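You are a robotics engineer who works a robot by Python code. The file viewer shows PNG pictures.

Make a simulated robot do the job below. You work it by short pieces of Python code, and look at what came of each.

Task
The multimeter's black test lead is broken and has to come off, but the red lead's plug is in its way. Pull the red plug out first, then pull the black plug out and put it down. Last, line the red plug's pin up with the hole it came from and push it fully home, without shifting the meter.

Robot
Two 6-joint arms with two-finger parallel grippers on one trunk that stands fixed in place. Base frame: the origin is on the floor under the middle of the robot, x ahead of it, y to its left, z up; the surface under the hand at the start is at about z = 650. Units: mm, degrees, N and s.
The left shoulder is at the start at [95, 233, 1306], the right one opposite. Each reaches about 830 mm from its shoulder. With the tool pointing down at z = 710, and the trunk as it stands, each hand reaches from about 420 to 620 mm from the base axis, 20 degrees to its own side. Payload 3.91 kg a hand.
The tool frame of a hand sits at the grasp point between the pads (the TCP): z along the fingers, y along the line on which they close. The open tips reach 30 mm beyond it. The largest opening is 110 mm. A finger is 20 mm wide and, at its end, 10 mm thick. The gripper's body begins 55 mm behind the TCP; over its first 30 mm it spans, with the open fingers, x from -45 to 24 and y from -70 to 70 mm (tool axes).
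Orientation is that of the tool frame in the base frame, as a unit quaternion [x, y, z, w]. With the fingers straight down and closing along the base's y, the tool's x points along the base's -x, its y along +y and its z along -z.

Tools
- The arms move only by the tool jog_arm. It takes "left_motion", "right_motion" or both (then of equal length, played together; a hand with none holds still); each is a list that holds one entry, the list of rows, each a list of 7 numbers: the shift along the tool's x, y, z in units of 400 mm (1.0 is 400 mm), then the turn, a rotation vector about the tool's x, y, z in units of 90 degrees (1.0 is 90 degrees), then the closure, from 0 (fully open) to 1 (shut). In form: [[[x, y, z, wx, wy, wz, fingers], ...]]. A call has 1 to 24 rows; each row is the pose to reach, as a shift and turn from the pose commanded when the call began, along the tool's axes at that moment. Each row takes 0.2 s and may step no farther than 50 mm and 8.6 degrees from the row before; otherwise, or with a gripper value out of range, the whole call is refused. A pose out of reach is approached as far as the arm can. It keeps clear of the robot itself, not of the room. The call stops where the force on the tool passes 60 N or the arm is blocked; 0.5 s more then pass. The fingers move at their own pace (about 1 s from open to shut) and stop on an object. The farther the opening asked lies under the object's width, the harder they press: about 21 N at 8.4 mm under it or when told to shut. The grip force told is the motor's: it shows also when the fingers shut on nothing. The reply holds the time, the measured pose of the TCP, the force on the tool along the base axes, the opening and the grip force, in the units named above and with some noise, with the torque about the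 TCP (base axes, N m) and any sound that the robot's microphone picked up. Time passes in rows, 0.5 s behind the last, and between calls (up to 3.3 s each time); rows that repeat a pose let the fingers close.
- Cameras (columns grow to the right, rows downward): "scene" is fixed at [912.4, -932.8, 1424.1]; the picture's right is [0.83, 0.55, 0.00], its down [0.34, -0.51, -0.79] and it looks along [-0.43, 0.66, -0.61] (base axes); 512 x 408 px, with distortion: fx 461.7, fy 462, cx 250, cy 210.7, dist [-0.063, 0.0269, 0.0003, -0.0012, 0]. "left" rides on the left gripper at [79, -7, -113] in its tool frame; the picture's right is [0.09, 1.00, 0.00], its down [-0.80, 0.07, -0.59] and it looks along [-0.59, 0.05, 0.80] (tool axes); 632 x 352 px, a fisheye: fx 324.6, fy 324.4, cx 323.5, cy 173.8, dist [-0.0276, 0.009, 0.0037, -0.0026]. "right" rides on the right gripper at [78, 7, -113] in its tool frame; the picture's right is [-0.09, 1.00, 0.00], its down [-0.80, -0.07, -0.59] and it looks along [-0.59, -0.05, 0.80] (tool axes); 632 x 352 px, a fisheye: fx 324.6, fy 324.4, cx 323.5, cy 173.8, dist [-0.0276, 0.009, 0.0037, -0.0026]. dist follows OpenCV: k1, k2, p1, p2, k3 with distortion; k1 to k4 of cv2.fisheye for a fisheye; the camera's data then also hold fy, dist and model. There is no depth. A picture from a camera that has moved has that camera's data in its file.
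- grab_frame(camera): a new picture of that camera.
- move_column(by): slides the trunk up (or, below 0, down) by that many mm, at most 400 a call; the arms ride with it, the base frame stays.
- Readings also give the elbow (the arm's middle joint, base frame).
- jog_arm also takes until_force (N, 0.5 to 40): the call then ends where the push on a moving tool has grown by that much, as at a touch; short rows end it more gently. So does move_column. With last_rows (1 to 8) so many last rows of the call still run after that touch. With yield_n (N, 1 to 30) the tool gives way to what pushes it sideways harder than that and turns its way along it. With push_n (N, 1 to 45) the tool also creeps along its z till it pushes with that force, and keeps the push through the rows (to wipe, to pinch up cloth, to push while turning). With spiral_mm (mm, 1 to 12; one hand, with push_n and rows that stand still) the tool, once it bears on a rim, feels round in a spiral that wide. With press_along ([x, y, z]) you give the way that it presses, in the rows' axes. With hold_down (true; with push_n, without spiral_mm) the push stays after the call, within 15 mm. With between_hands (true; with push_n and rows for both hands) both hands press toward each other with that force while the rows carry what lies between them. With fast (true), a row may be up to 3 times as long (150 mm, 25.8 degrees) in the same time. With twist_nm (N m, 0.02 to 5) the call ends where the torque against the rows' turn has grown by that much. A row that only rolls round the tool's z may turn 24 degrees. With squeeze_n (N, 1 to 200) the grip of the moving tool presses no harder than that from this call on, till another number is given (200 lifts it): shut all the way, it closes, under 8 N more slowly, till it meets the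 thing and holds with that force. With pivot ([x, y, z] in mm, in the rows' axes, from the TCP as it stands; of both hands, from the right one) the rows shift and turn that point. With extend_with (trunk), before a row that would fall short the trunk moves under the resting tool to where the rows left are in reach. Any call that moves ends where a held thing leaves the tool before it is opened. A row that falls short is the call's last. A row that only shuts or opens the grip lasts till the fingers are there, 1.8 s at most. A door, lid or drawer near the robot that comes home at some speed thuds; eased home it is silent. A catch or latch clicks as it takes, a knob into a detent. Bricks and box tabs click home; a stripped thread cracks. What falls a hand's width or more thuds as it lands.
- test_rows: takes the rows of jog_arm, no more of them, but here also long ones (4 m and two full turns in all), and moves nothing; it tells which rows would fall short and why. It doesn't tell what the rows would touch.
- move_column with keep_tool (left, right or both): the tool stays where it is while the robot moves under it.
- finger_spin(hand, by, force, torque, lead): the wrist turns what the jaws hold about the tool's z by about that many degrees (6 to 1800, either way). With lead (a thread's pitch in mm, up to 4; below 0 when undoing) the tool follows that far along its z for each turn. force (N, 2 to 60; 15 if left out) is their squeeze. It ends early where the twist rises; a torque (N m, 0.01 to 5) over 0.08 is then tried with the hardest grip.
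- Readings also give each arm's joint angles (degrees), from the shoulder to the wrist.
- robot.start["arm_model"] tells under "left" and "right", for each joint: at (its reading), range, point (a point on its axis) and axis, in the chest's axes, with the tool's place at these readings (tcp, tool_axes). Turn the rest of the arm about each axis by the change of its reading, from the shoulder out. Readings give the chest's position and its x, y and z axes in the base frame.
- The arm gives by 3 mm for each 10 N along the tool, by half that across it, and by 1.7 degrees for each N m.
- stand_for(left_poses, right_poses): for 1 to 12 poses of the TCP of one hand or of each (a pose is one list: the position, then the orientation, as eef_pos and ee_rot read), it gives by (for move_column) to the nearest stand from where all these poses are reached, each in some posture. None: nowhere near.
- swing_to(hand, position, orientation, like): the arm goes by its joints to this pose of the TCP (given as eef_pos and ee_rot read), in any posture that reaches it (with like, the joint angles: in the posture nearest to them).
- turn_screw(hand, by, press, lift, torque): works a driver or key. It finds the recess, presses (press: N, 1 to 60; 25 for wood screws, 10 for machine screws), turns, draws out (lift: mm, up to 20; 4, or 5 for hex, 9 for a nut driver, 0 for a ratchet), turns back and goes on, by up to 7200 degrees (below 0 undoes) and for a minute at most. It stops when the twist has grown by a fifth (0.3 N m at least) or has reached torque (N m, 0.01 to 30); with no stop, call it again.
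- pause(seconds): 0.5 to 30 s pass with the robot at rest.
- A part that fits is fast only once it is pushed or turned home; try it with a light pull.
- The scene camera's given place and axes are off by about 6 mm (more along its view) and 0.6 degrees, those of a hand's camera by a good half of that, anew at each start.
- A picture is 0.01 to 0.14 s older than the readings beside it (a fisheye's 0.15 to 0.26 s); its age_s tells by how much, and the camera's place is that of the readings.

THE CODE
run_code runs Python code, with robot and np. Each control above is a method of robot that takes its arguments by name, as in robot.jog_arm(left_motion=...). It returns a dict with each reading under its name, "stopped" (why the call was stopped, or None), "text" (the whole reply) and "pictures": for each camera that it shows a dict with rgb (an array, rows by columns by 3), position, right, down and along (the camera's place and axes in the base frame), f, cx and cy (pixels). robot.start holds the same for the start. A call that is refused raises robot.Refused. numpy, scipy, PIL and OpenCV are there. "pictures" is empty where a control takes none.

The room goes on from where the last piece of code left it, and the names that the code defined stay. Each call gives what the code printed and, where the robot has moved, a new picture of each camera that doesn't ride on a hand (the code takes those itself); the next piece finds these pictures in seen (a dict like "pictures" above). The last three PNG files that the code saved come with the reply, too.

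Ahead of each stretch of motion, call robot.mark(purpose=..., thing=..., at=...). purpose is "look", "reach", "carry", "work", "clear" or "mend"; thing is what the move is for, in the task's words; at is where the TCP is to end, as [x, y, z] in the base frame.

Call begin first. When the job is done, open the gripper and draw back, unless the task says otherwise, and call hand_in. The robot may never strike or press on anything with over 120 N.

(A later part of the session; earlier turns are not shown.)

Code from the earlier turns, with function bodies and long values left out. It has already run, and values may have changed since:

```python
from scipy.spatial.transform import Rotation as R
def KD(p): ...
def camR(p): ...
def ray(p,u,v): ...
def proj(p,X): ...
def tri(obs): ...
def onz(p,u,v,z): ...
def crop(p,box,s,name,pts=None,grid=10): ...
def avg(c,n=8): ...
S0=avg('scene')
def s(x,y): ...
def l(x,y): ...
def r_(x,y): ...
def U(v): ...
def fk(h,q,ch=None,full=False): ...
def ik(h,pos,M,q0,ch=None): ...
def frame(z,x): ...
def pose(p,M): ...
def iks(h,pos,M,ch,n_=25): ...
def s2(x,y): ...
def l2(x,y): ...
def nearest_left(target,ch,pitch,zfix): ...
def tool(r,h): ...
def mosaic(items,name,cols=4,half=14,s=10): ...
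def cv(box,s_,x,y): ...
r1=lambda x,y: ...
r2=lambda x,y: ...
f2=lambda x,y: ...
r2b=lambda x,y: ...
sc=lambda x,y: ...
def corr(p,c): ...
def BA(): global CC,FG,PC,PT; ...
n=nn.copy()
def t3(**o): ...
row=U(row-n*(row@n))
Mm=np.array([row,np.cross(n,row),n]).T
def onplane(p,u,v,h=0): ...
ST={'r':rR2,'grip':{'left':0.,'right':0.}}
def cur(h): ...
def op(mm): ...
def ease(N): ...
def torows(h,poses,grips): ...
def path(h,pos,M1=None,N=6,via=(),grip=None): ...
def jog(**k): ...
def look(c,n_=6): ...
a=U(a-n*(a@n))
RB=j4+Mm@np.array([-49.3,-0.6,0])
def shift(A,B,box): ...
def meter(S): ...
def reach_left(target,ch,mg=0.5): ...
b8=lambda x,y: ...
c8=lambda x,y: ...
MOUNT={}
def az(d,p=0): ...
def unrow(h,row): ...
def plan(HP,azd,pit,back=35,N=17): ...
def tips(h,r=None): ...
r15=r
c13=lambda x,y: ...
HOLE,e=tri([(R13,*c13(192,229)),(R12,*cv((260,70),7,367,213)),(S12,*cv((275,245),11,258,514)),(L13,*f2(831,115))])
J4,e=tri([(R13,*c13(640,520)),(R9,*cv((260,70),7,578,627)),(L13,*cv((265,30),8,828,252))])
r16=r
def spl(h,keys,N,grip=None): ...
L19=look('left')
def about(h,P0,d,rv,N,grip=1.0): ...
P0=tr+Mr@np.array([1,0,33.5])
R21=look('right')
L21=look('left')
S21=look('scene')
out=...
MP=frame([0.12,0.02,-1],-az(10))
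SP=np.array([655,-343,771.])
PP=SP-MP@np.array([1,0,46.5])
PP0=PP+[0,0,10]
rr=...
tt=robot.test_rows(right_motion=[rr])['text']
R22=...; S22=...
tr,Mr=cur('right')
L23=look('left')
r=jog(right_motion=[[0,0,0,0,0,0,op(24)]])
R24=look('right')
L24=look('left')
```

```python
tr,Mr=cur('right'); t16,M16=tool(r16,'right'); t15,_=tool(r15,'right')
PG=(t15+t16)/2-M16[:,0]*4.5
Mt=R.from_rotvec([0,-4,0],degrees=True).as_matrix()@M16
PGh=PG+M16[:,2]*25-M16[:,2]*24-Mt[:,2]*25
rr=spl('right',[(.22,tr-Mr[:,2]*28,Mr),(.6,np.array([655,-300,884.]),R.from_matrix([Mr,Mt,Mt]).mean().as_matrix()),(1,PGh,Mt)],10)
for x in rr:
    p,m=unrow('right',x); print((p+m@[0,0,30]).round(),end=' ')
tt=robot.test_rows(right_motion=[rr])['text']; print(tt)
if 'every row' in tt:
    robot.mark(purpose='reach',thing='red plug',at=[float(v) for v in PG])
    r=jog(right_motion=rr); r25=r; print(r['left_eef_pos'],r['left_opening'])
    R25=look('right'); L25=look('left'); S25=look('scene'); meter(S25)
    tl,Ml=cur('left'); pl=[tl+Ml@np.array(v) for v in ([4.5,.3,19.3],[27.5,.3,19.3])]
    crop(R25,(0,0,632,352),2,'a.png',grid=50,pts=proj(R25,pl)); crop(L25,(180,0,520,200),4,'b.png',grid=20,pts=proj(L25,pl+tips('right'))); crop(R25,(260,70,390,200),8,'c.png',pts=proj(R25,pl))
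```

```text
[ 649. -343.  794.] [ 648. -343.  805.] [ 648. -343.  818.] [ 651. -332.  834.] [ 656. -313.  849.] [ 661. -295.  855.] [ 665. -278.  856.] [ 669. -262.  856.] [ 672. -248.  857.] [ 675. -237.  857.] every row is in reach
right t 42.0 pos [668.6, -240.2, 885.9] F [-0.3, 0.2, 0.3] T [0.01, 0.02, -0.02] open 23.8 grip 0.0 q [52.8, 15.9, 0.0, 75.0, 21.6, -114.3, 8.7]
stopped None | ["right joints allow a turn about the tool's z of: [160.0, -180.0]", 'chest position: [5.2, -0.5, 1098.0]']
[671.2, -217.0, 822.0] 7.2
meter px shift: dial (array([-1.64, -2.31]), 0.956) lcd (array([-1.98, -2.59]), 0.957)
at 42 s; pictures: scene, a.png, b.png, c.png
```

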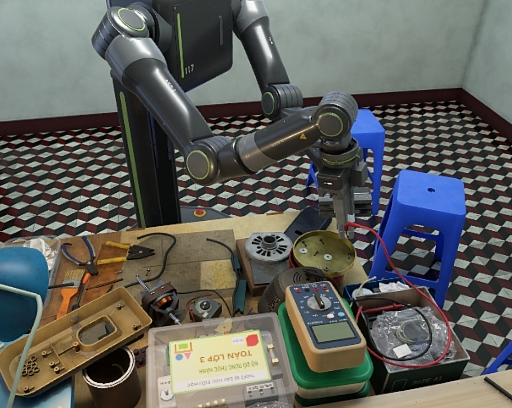

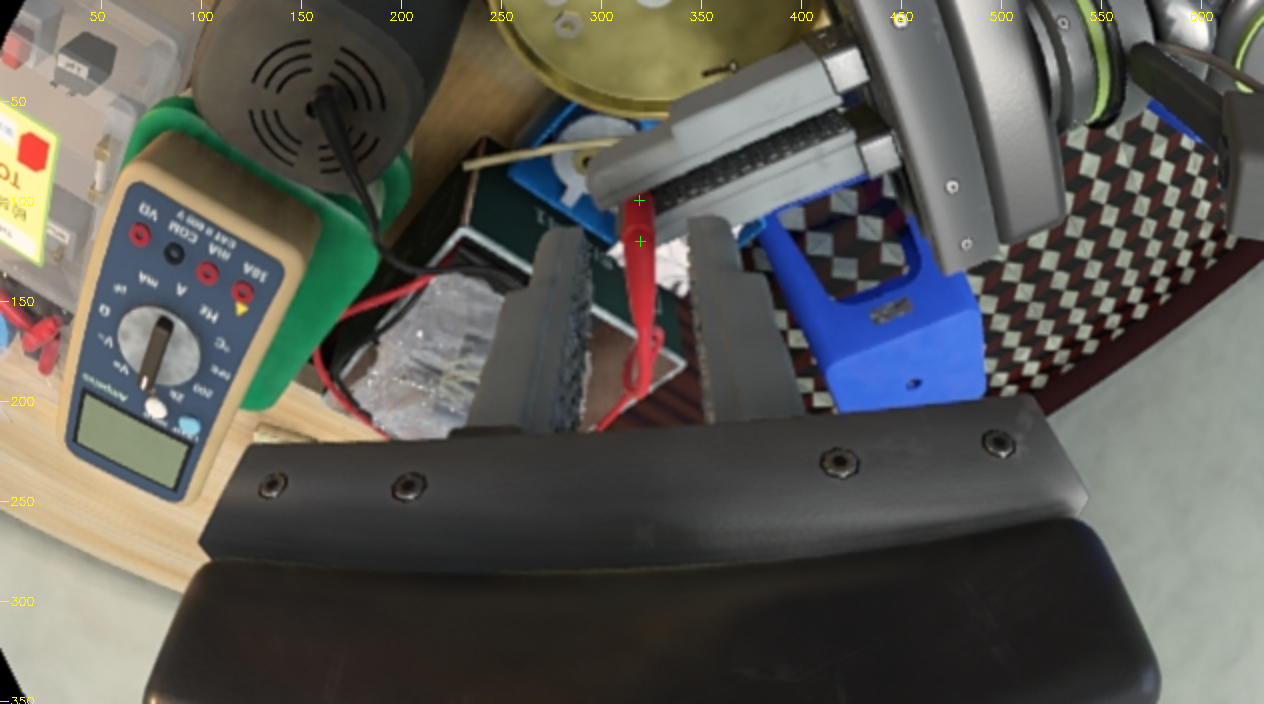

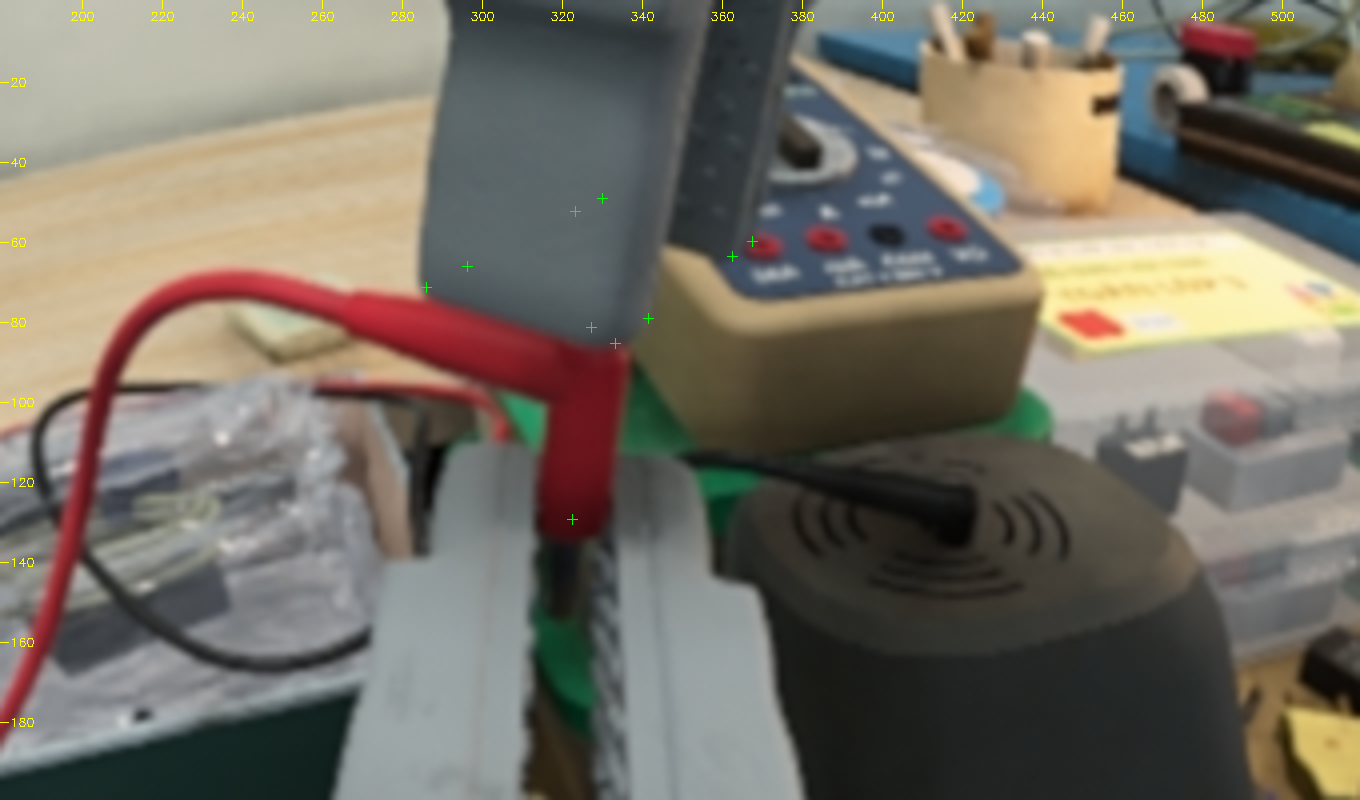

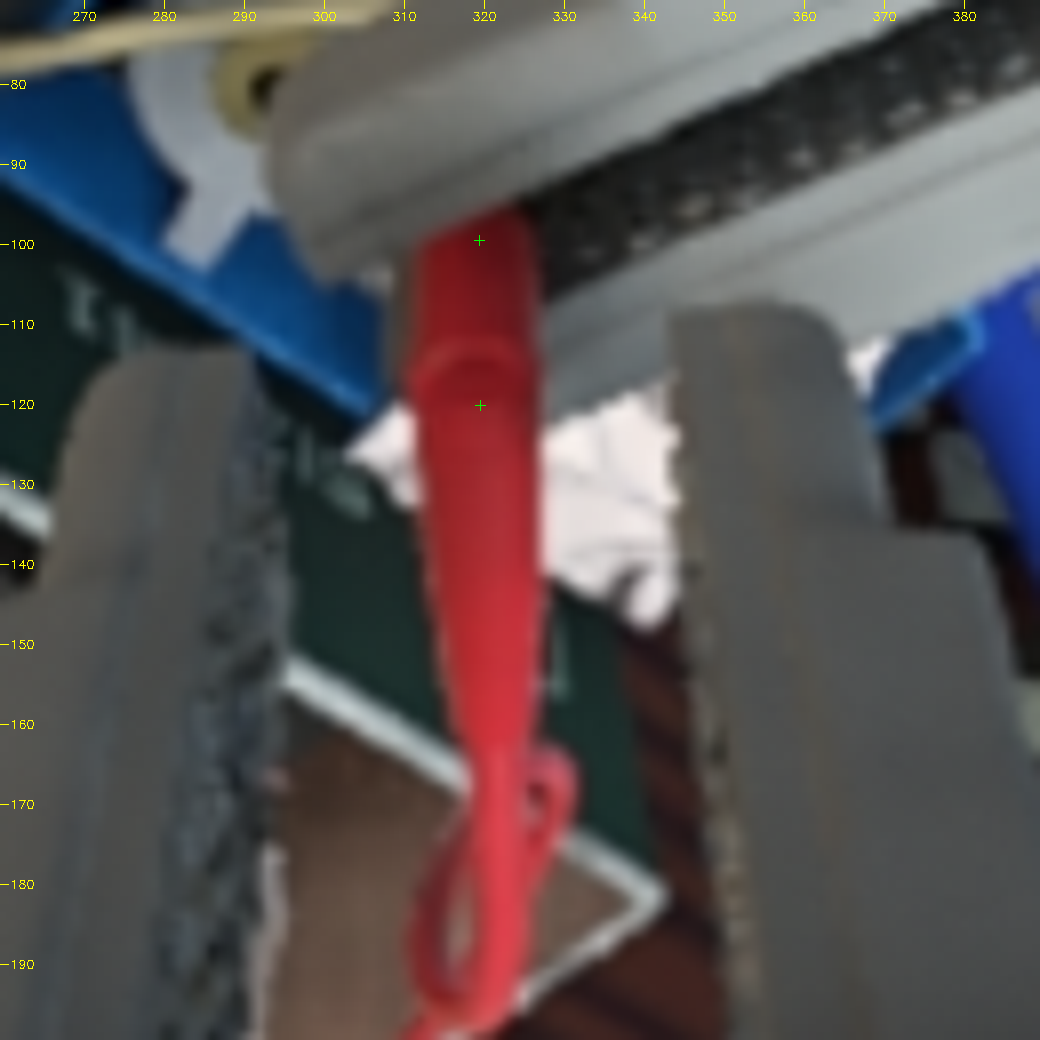

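```python
top,e=tri([(R25,319,117.5),(L25,328.7,87.5)]); topl=Ml.T@(top-tl); print(topl,e)
tipl=onz(MOUNT['left'],318.7,152,topl[2]); basel=onz(MOUNT['left'],321.8,130.5,topl[2]); print(tipl,basel,onz(MOUNT['left'],328.7,87.5,topl[2]))
axp=U(Ml@(onz(MOUNT['left'],328.7,87.5,topl[2])-tipl)); print('axis in old grasp frame',M16.T@axp*57.3)
MG=frame(-axp,M16[:,0]); base=tl+Ml@basel
PG=base+axp*38.3-MG[:,0]*0.5; print(PG,[round((Ml.T@(PG+MG@[x,y,30.3]-tl))[0],1) for x in(-9.5,9.5) for y in(-22,22)])
rr=path('right',PG,MG,N=5,grip=op(20)); print(robot.test_rows(right_motion=[rr])['text'])
r=jog(right_motion=rr,until_force=2.5); r26=r
R26=look('right'); L26=look('left'); tl,Ml=cur('left'); tr,Mr=cur('right')
print('plug in right',Mr.T@(tl+Ml@topl-tr),Mr.T@(tl+Ml@basel-tr),[(Ml.T@(p-tl))[0].round(1) for p in tips('right')])
crop(R26,(260,70,390,200),8,'a.png',pts=proj(MOUNT['right'],[[.5,0,16.3],[.5,0,38.3]])); crop(L26,(245,50,385,190),7,'b.png',pts=proj(L26,tips('right')))
```

```text
[25.    0.89 19.35] [0.3, 0.3]
[-6.06 -0.68 19.35] [ 5.52 -0.2  19.35] [26.5   0.91 19.35]
axis in old grasp frame [  2.42  -0.97 -57.24]
[ 673.6  -238.37  864.89] [np.float64(13.5), np.float64(14.4), np.float64(12.7), np.float64(13.6)]
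every row is in reach
right t 43.4 pos [674.0, -237.1, 864.1] F [0.2, 0.2, 0.1] T [0.01, -0.03, -0.03] open 19.8 grip 0.1 q [52.8, 15.3, 0.0, 70.5, 21.8, -111.9, 8.3]
stopped None | ["right joints allow a turn about the tool's z of: [160.0, -180.0]", 'chest position: [5.2, -0.7, 1098.0]']
plug in right [ 0.72 -1.16 17.75] [ 0.47 -1.03 37.26] [np.float64(12.0), np.float64(11.8), np.float64(12.3), np.float64(12.5), np.float64(12.7), np.float64(12.6), np.float64(13.1), np.float64(13.2)]
at 43 s; pictures: scene, a.png, b.png
```

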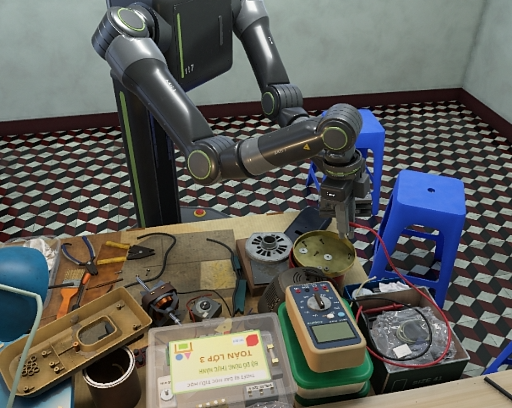

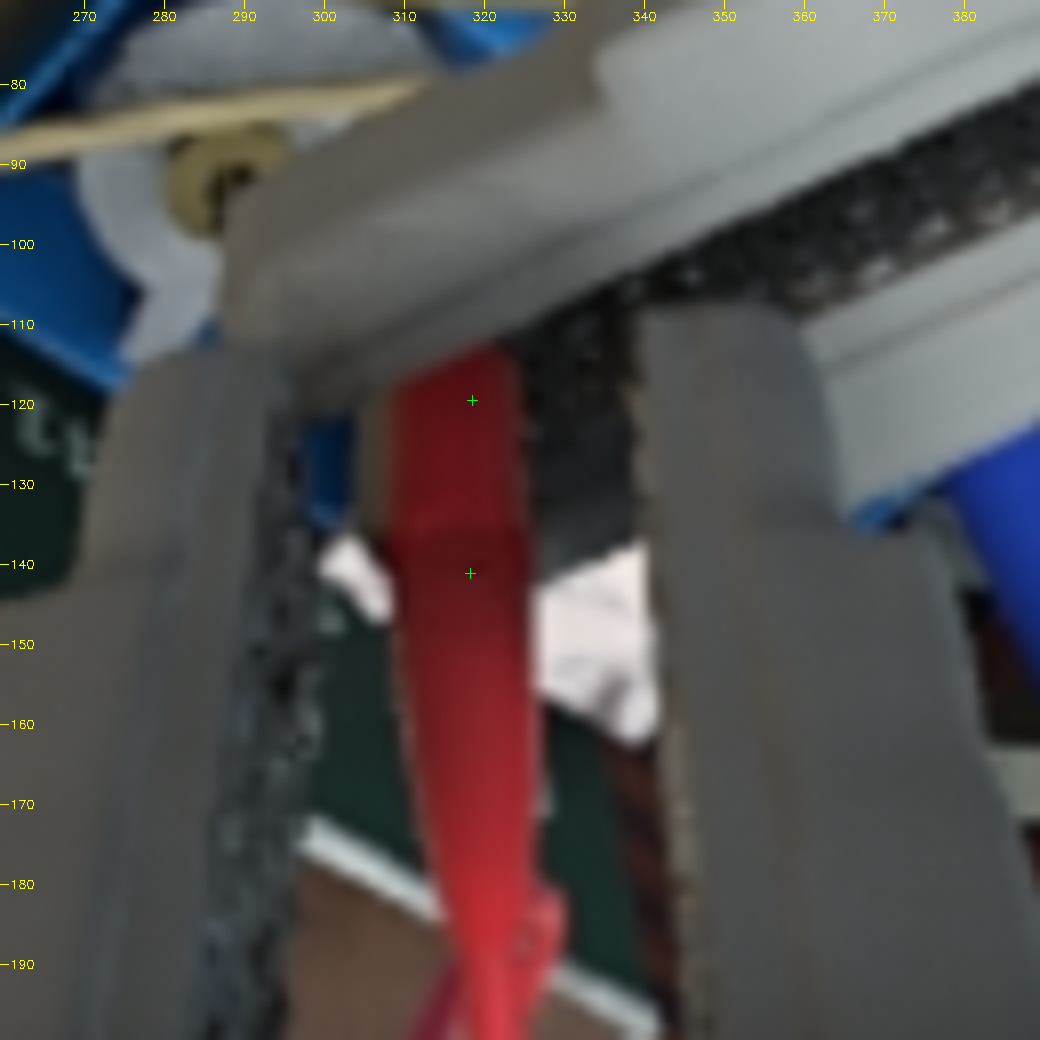

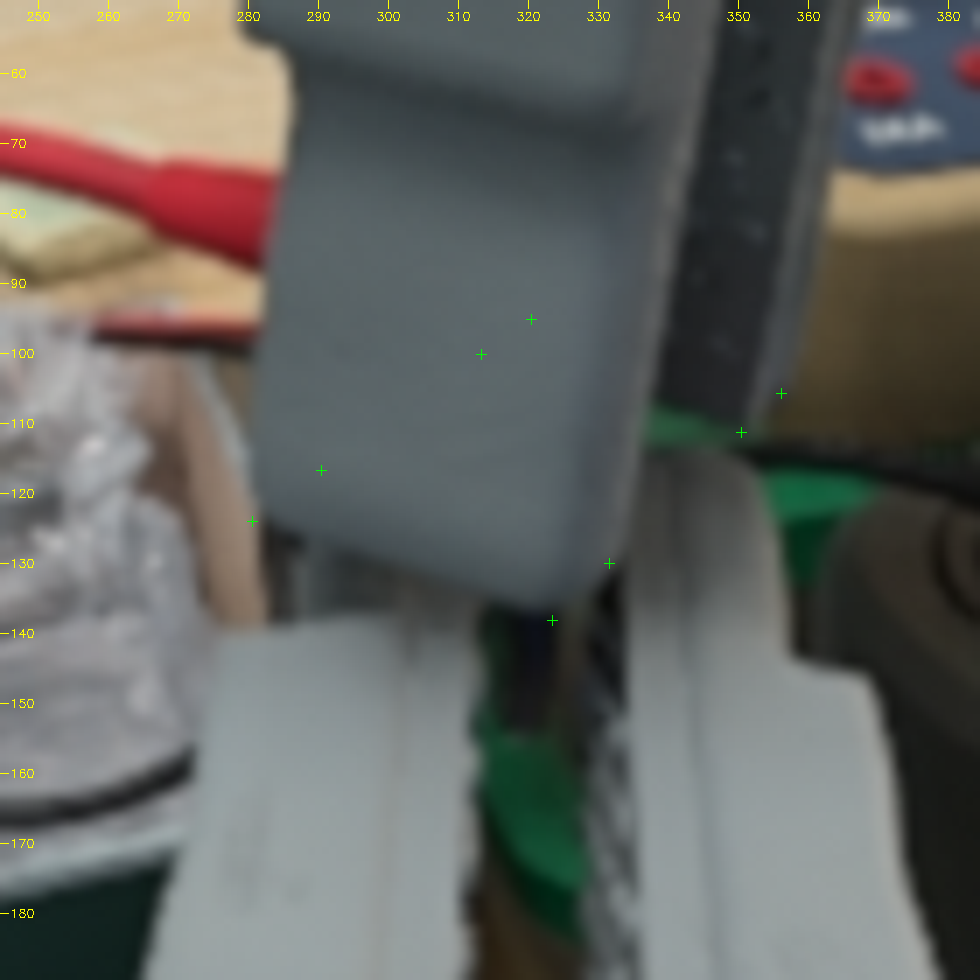

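```python
HOLE2,e=tri([(R22,*f2(339,341)),(R25,*f2(140,235)),(L25,*cv((180,0),4,947,229)),(S22,*cv((260,200),5,191,456))]); print(HOLE2,e,HOLE2-HOLE,HOLE2-RB)
robot.mark(purpose='reach',thing='red plug',at=[float(v) for v in PG])
r=jog(right_motion=[[0,-.7/400,0.5/400,0,0,0,1.0]]); r27=r
assert 6.5<r['right_opening']<9.5 and r['right_grasp_force']>15
R27=look('right')
MI=frame(-n,-a); PI=HOLE2-MI@np.array([0.5,0,39.]); PIh=PI+n*24
robot.mark(purpose='carry',thing='red plug',at=[float(v) for v in PI])
r=jog(left_motion=[[0,0,0,0,0,0,op(34)]]); r28=r; print(r['right_opening'],r['right_grasp_force'])
R28=look('right'); L28=look('left'); tl,Ml=cur('left'); tr,Mr=cur('right')
assert 6.5<r['right_opening']<9.5
rr=spl('right',[(.2,tr+Ml[:,2]*24+Ml[:,0]*7,Mr),(.62,np.array([678,-345,879.]),R.from_matrix([Mr,MI]).mean().as_matrix()),(1,PIh,MI)],13)
for x in rr:
    p,m=unrow('right',x); print((p+m@[0,0,51]).round(),end=' ')
tt=robot.test_rows(right_motion=[rr])['text']; print(tt)
if 'every row' in tt:
    r=jog(right_motion=rr); r29=r
    R29=look('right'); L29=look('left'); S29=look('scene'); meter(S29); tr,Mr=cur('right'); print(Mr.T@(HOLE2-tr),Mr.T@n*57.3)
    pl=[tr+Mr@np.array(v) for v in([.5,0,39],[.5,0,51])]+[HOLE2]
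    crop(R29,(270,70,370,170),10,'a.png',pts=proj(R29,pl)); crop(L29,(360,0,460,80),11,'b.png',pts=proj(L29,pl)); crop(S29,(275,255,345,305),16,'c.png',pts=proj(S29,pl))
```

```text
[ 674.25 -420.75  810.74] [1.0, 0.7, 0.8, 0.8] [-0.71  0.23 -0.21] [-4.38  3.5   0.44]
right t 44.2 pos [673.3, -239.5, 864.8] F [0.6, -0.4, -0.6] T [-0.01, -0.02, -0.03] open 7.9 grip 21.2 q [52.5, 15.5, 0.0, 70.9, 22.2, -111.6, 8.4]
stopped None | ["right joints allow a turn about the tool's z of: [160.0, -180.0]", 'chest position: [5.2, -0.7, 1098.0]']
left t 45.2 pos [671.8, -218.6, 823.3] F [-0.1, 0.3, 0.0] T [0.0, -0.03, 0.0] open 33.9 grip 0.0 q [50.4, -19.8, 0.0, 32.2, 92.3, -36.8, 67.9]
stopped None | ["left joints allow a turn about the tool's z of: [240.0, -100.0]", 'chest position: [5.2, -0.7, 1098.0]']
7.8 20.6
[ 685. -238.  816.] [ 689. -245.  819.] [ 692. -254.  821.] [ 691. -267.  823.] [ 690. -286.  825.] [ 689. -308.  827.] [ 687. -331.  828.] [ 685. -351.  829.] [ 683. -369.  828.] [ 680. -385.  827.] [ 677. -399.  825.] [ 675. -410.  824.] [ 673. -419.  822.] every row is in reach
right t 48.2 pos [666.0, -410.1, 873.0] F [0.0, -0.1, 0.7] T [0.01, 0.01, 0.02] open 7.8 grip 20.7 q [51.1, 29.9, 0.0, 66.2, 17.6, -109.4, -32.1]
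stopped None | ["right joints allow a turn about the tool's z of: [200.0, -140.0]", 'chest position: [6.3, -2.1, 1097.5]']
meter px shift: dial (array([-1.71, -2.23]), 0.912) lcd (array([-1.88, -2.61]), 0.965)
[ 1.54  0.04 63.69] [  0.36   0.08 -57.3 ]
at 48 s; pictures: scene, a.png, b.png, c.png
```

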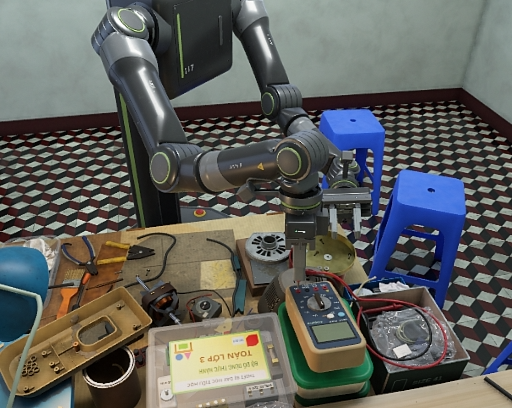

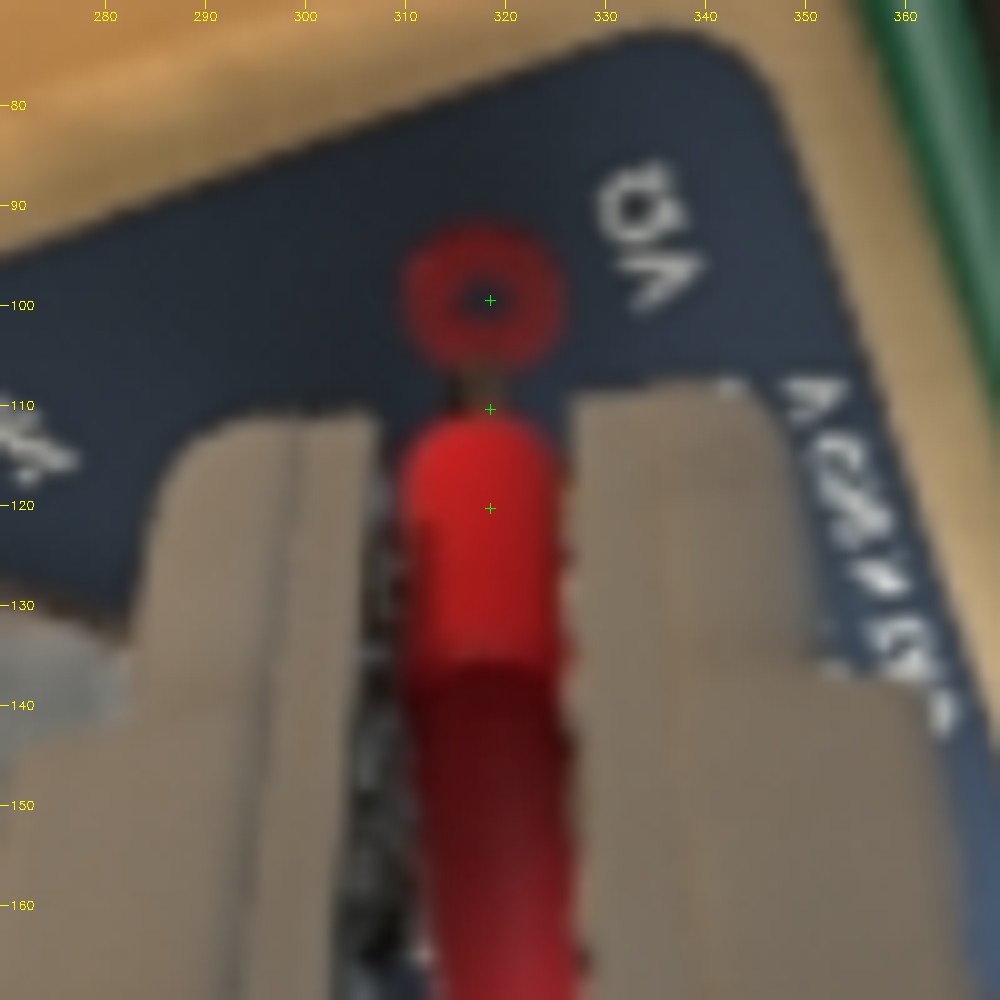

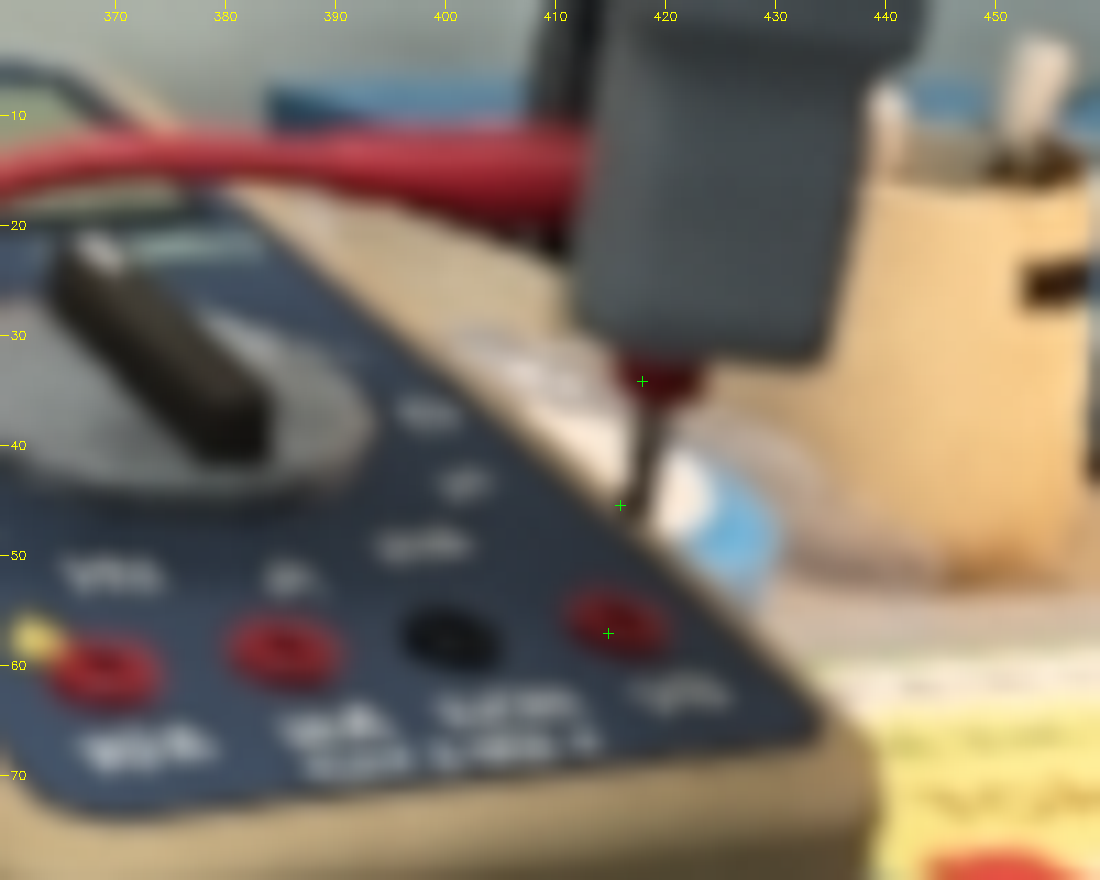

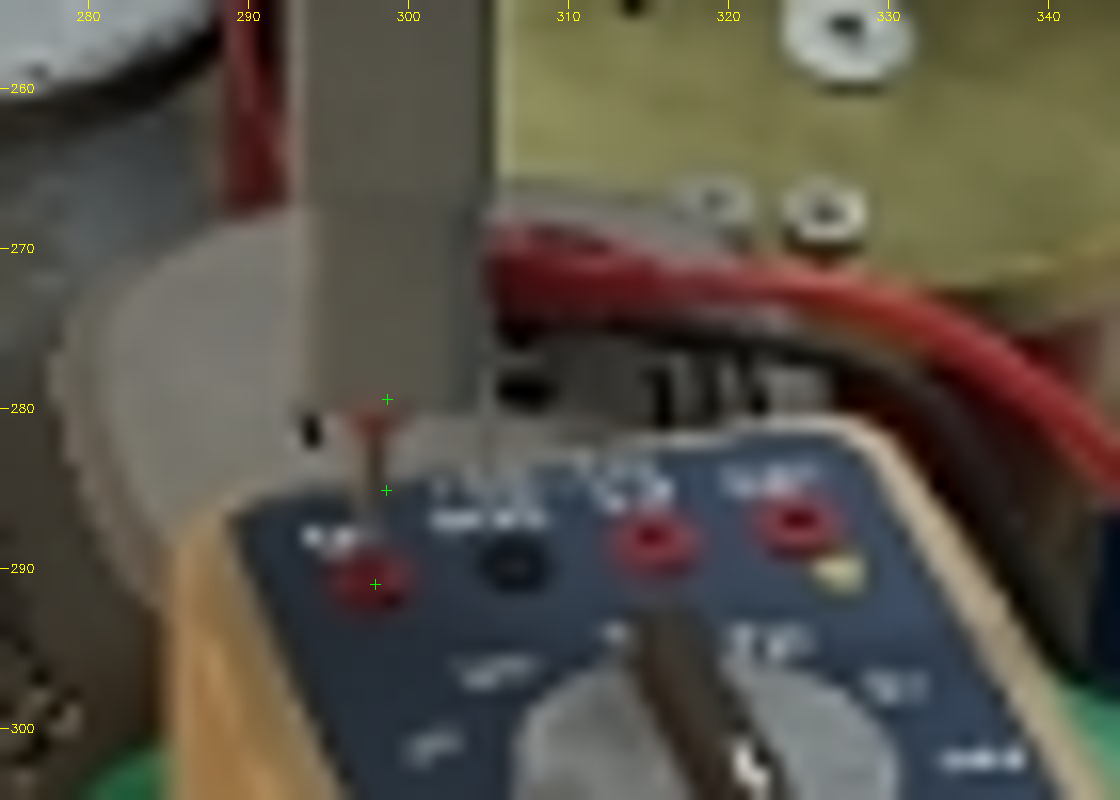

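```python
robot.mark(purpose='work',thing='red plug',at=[float(v) for v in PI])
dn=-(Mr.T@n)
rows=[[*map(float,(dn*d+[0,.2,0])/400),0,0,0,1.0] for d in (4,9,13.5,17.5,21,23.5,25.2,26.6,28)]
r=jog(right_motion=rows,until_force=9); r30=r
R30=look('right'); L30=look('left'); S30=look('scene'); meter(S30); tr,Mr=cur('right'); print(Mr.T@(HOLE2-tr),Mr.T@n*57.3,'axial',np.dot(r['right_contact_force'],n))
print('left cam shift of meter',shift(L29,L30,(350,55,390,108)))
crop(R30,(260,70,390,200),7,'a.png'); crop(L30,(360,0,460,80),11,'b.png'); crop(S30,(275,255,345,305),16,'c.png')
```

```text
right t 50.6 pos [670.2, -414.2, 849.9] F [-1.3, -0.8, 2.9] T [-0.02, 0.0, -0.06] open 7.8 grip 20.8 q [50.1, 29.2, 0.0, 63.8, 16.9, -105.8, -32.4]
stopped stopped in row 9 (right hand): the force on the tool changed by as much as was asked; the commanded pose now lies on the row's line, as far along as the tool got | ["right joints allow a turn about the tool's z of: [200.0, -140.0]", 'chest position: [5.8, -2.1, 1097.5]', 'heard: snap', "stopped in row 9 (right hand): the force on the tool changed by as much as was asked; the commanded pose now lies on the row's line, as far along as the tool got"]
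meter px shift: dial (array([-1.03, -2.03]), 0.907) lcd (array([-1.37, -2.5 ]), 0.962)
[ 2.16  0.84 39.85] [ -0.02  -0.16 -57.3 ] axial 2.9096614322110326
left cam shift of meter (array([-1.03,  0.09]), 0.995)
at 51 s; pictures: scene, a.png, b.png, c.png
```

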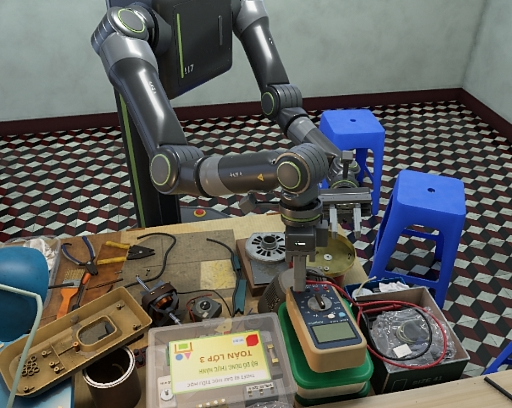

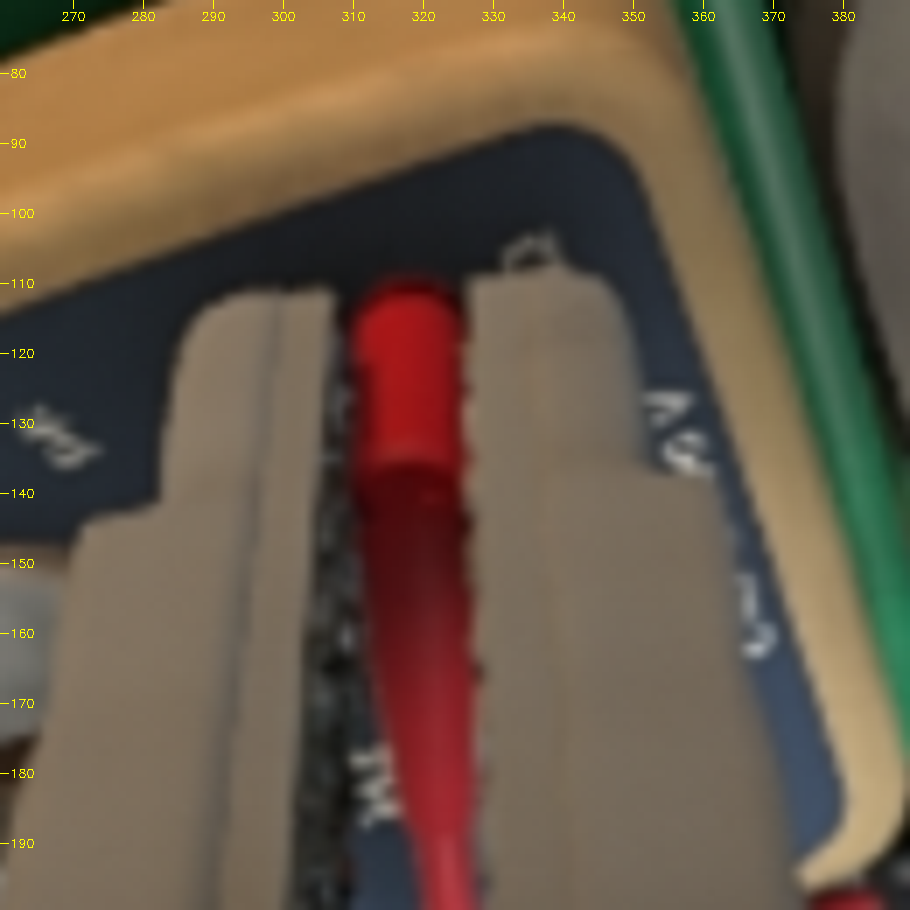

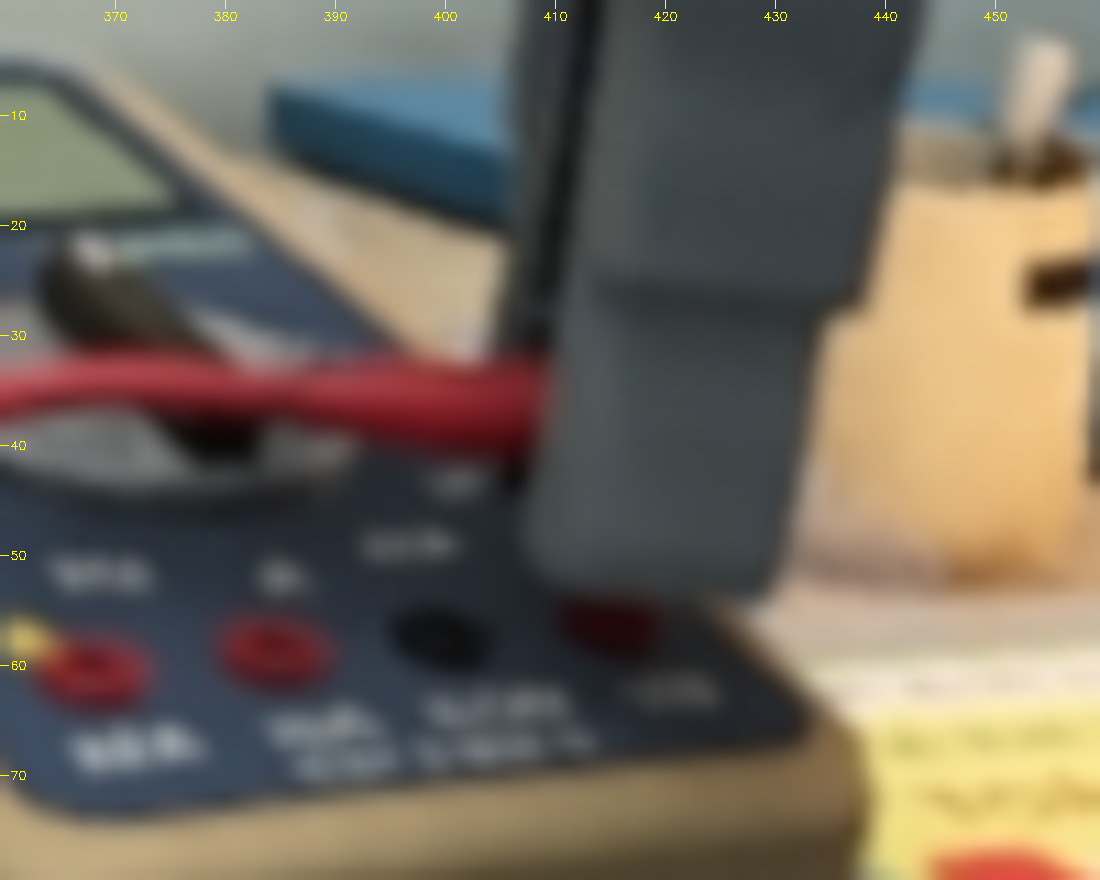

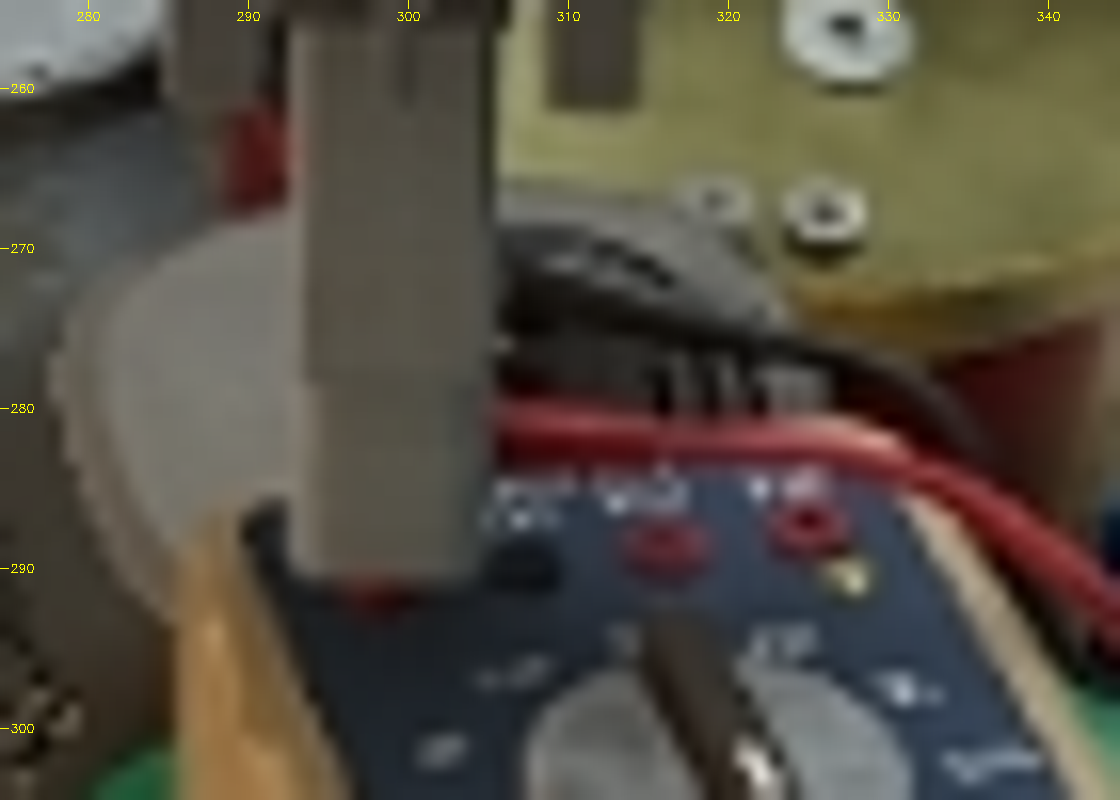

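```python
d=Mr.T@(n*2.3-Mm[:,1]*0.8)/400
r=jog(right_motion=[[*map(float,d*s_),0,0,0,1.0] for s_ in (.5,1)]); r31=r
R31=look('right'); L31=look('left'); S31=look('scene'); meter(S31); tr,Mr=cur('right'); print(Mr.T@(HOLE2-tr),'axial',np.dot(r['right_contact_force'],n))
print('left cam: meter',shift(L30,L31,(350,55,400,108)),'finger',shift(L30,L31,(408,22,438,56)),'right cam meter',shift(R30,R31,(300,72,360,105)))
crop(R31,(260,70,390,200),7,'a.png'); crop(L31,(360,0,460,80),11,'b.png')
```

```text
right t 51.3 pos [669.8, -413.9, 850.3] F [-0.1, 0.0, -1.7] T [-0.01, -0.06, -0.02] open 7.8 grip 20.6 q [50.0, 29.3, 0.0, 64.2, 17.1, -106.2, -32.3]
stopped None | ["right joints allow a turn about the tool's z of: [200.0, -140.0]", 'chest position: [6.7, -2.4, 1097.4]']
meter px shift: dial (array([-1.28, -2.36]), 0.896) lcd (array([-1.46, -2.72]), 0.963)
[ 1.89  0.21 40.35] axial -1.6425614195092817
left cam: meter (array([-0.04, -0.31]), 0.998) finger (array([ 0.05, -0.17]), 0.999) right cam meter (array([-0.03, -0.  ]), 1.0)
at 51 s; pictures: scene, a.png, b.png
```

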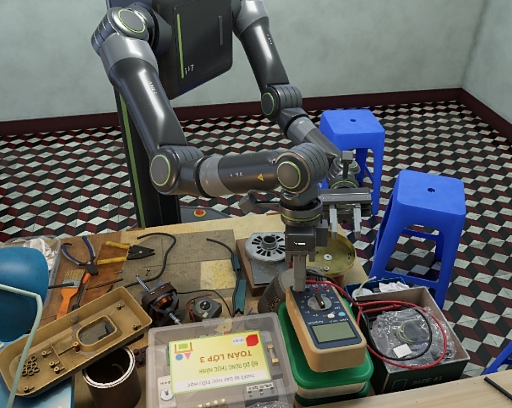

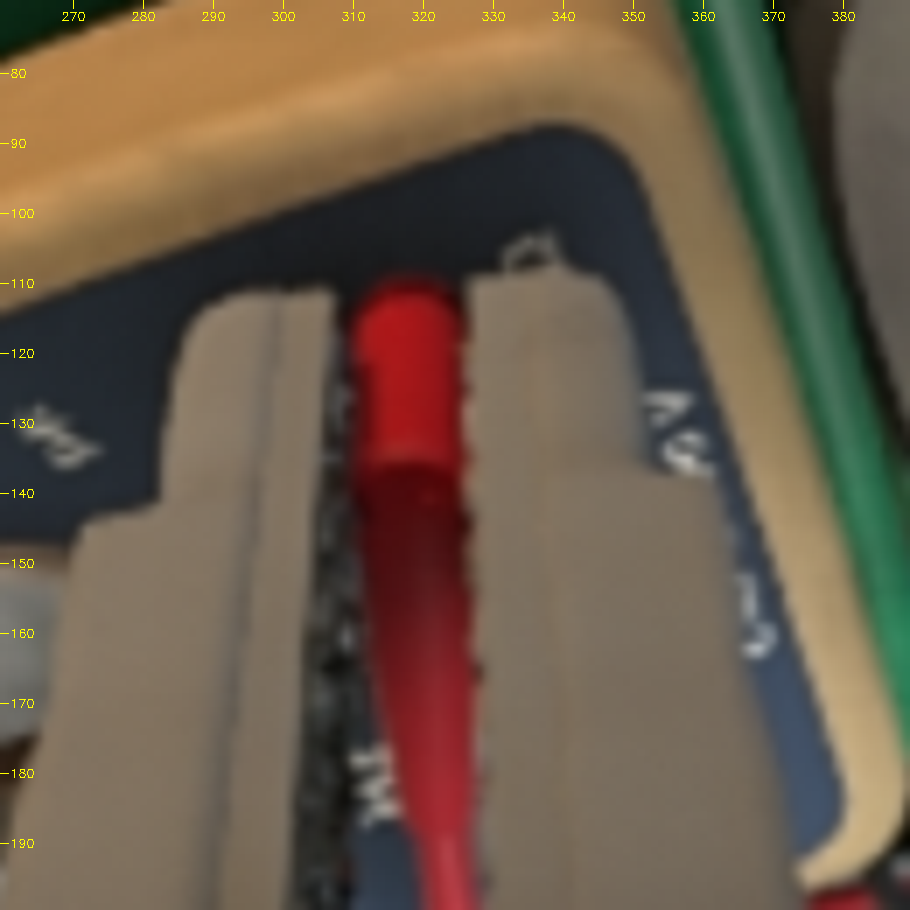

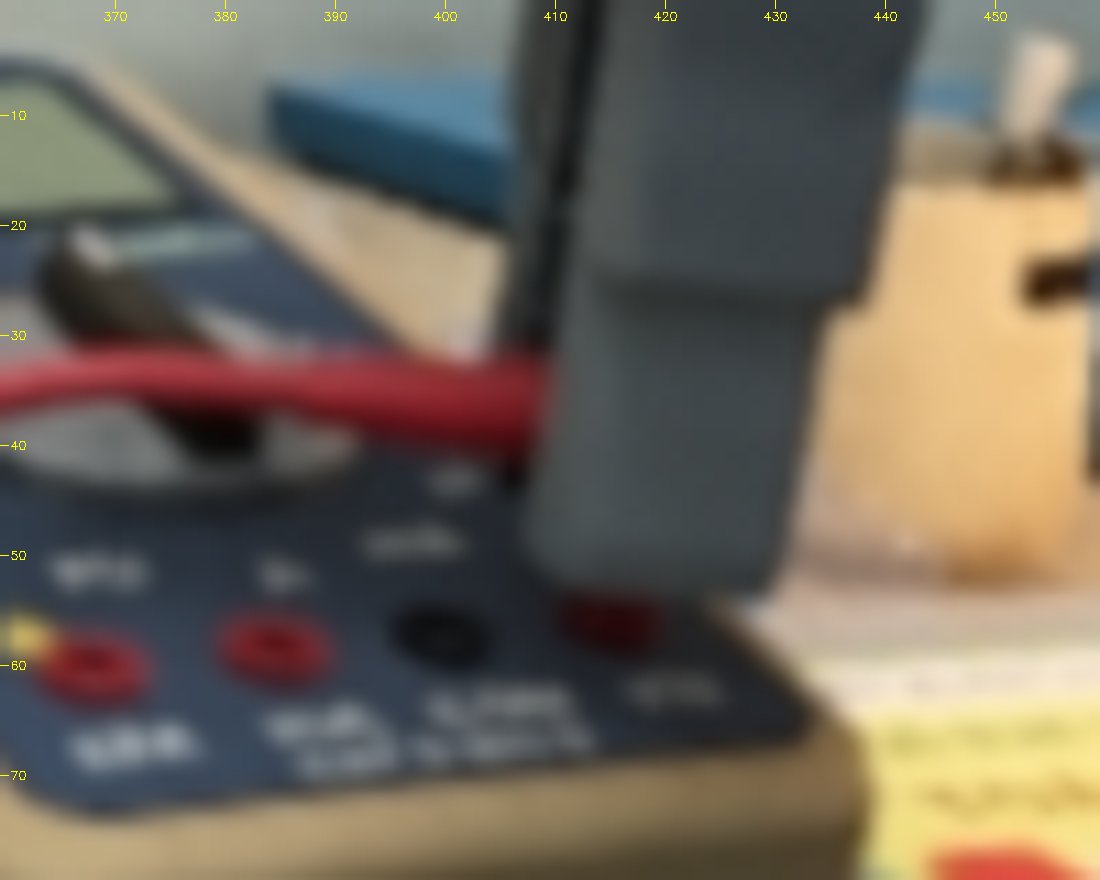

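```python
tr,Mr=cur('right')
robot.mark(purpose='clear',thing='red plug',at=[float(v) for v in tr+n*50+[0,0,100]])
r=jog(right_motion=[[0,0,0.8/400,0,0,0,op(40)]])
assert r['right_opening']>20
r=jog(right_motion=path('right',tr+n*50,N=5,grip=op(70))); r32=r
R32=look('right'); L32=look('left')
r=robot.move_column(by=100); ST['r']=r; print(r['text'])
S33=look('scene'); L33=look('left'); meter(S33)
for nm,box,X in [('lcd',(310,325,362,355),(PT['lcd1']+PT['lcd3'])/2),('dial',(298,303,345,322),PT['white'])]:
    uv=proj(S33,X)[0]+shift(S0,S33,box)[0]; print(nm,'moved by',onz(S33,*uv,X[2])-X)
crop(R32,(0,0,632,352),2,'a.png',grid=50); crop(L32,(290,0,500,180),5,'b.png'); crop(S33,(260,240,470,400),6,'c.png',grid=20)
```

```text
right t 52.5 pos [669.0, -413.9, 852.1] F [0.6, 0.0, 0.5] T [-0.01, 0.02, 0.02] open 39.9 grip 0.1 q [50.2, 29.4, 0.0, 63.8, 17.1, -106.2, -32.5]
stopped None | ["right joints allow a turn about the tool's z of: [200.0, -140.0]", 'chest position: [6.2, -2.1, 1097.5]']
right t 53.9 pos [661.8, -405.7, 899.7] F [1.2, 0.5, -0.3] T [0.05, -0.03, 0.02] open 70.0 grip 0.0 q [52.7, 30.6, 0.0, 68.8, 18.5, -113.6, -31.2]
stopped None | ["right joints allow a turn about the tool's z of: [200.0, -140.0]", 'chest position: [6.3, -2.1, 1097.5]']
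time_s: 55.7
left_eef_pos: [671.4, -218.2, 920.7]
left_ee_rot: [0.578, -0.417, 0.622, 0.324]
left_contact_force: [-0.7, 0.4, -0.1]
left_ft_torque: [0.0, 0.02, -0.02]
left_opening: 33.9
left_grasp_force: 0.0
left_joint angles: [50.4, -19.7, 0.0, 32.1, 92.6, -36.9, 67.6]
left_elbow: [331.5, 84.7, 993.0]
right_eef_pos: [662.1, -405.7, 998.5]
right_ee_rot: [-0.246, 0.963, -0.093, 0.054]
right_contact_force: [-0.1, 0.8, -0.4]
right_ft_torque: [-0.02, -0.03, 0.0]
right_opening: 70.0
right_grasp_force: 0.1
right_joint angles: [52.7, 30.5, 0.0, 68.7, 18.4, -113.5, -31.2]
right_elbow: [373.6, -374.3, 1047.4]
trunk travel left (down, up): [-693.0, 247.0]
chest position: [6.2, -1.6, 1197.9]
chest axes: [[1.0, 0.0, -0.0054], [0.0, 1.0, 0.0021], [0.0054, -0.0021, 1.0]]
meter px shift: dial (array([-1.32, -2.36]), 0.942) lcd (array([-1.49, -2.69]), 0.954)
lcd moved by [-4.2   3.37  0.  ]
dial moved by [-3.94  3.19  0.  ]
at 56 s; pictures: scene, a.png, b.png, c.png
```

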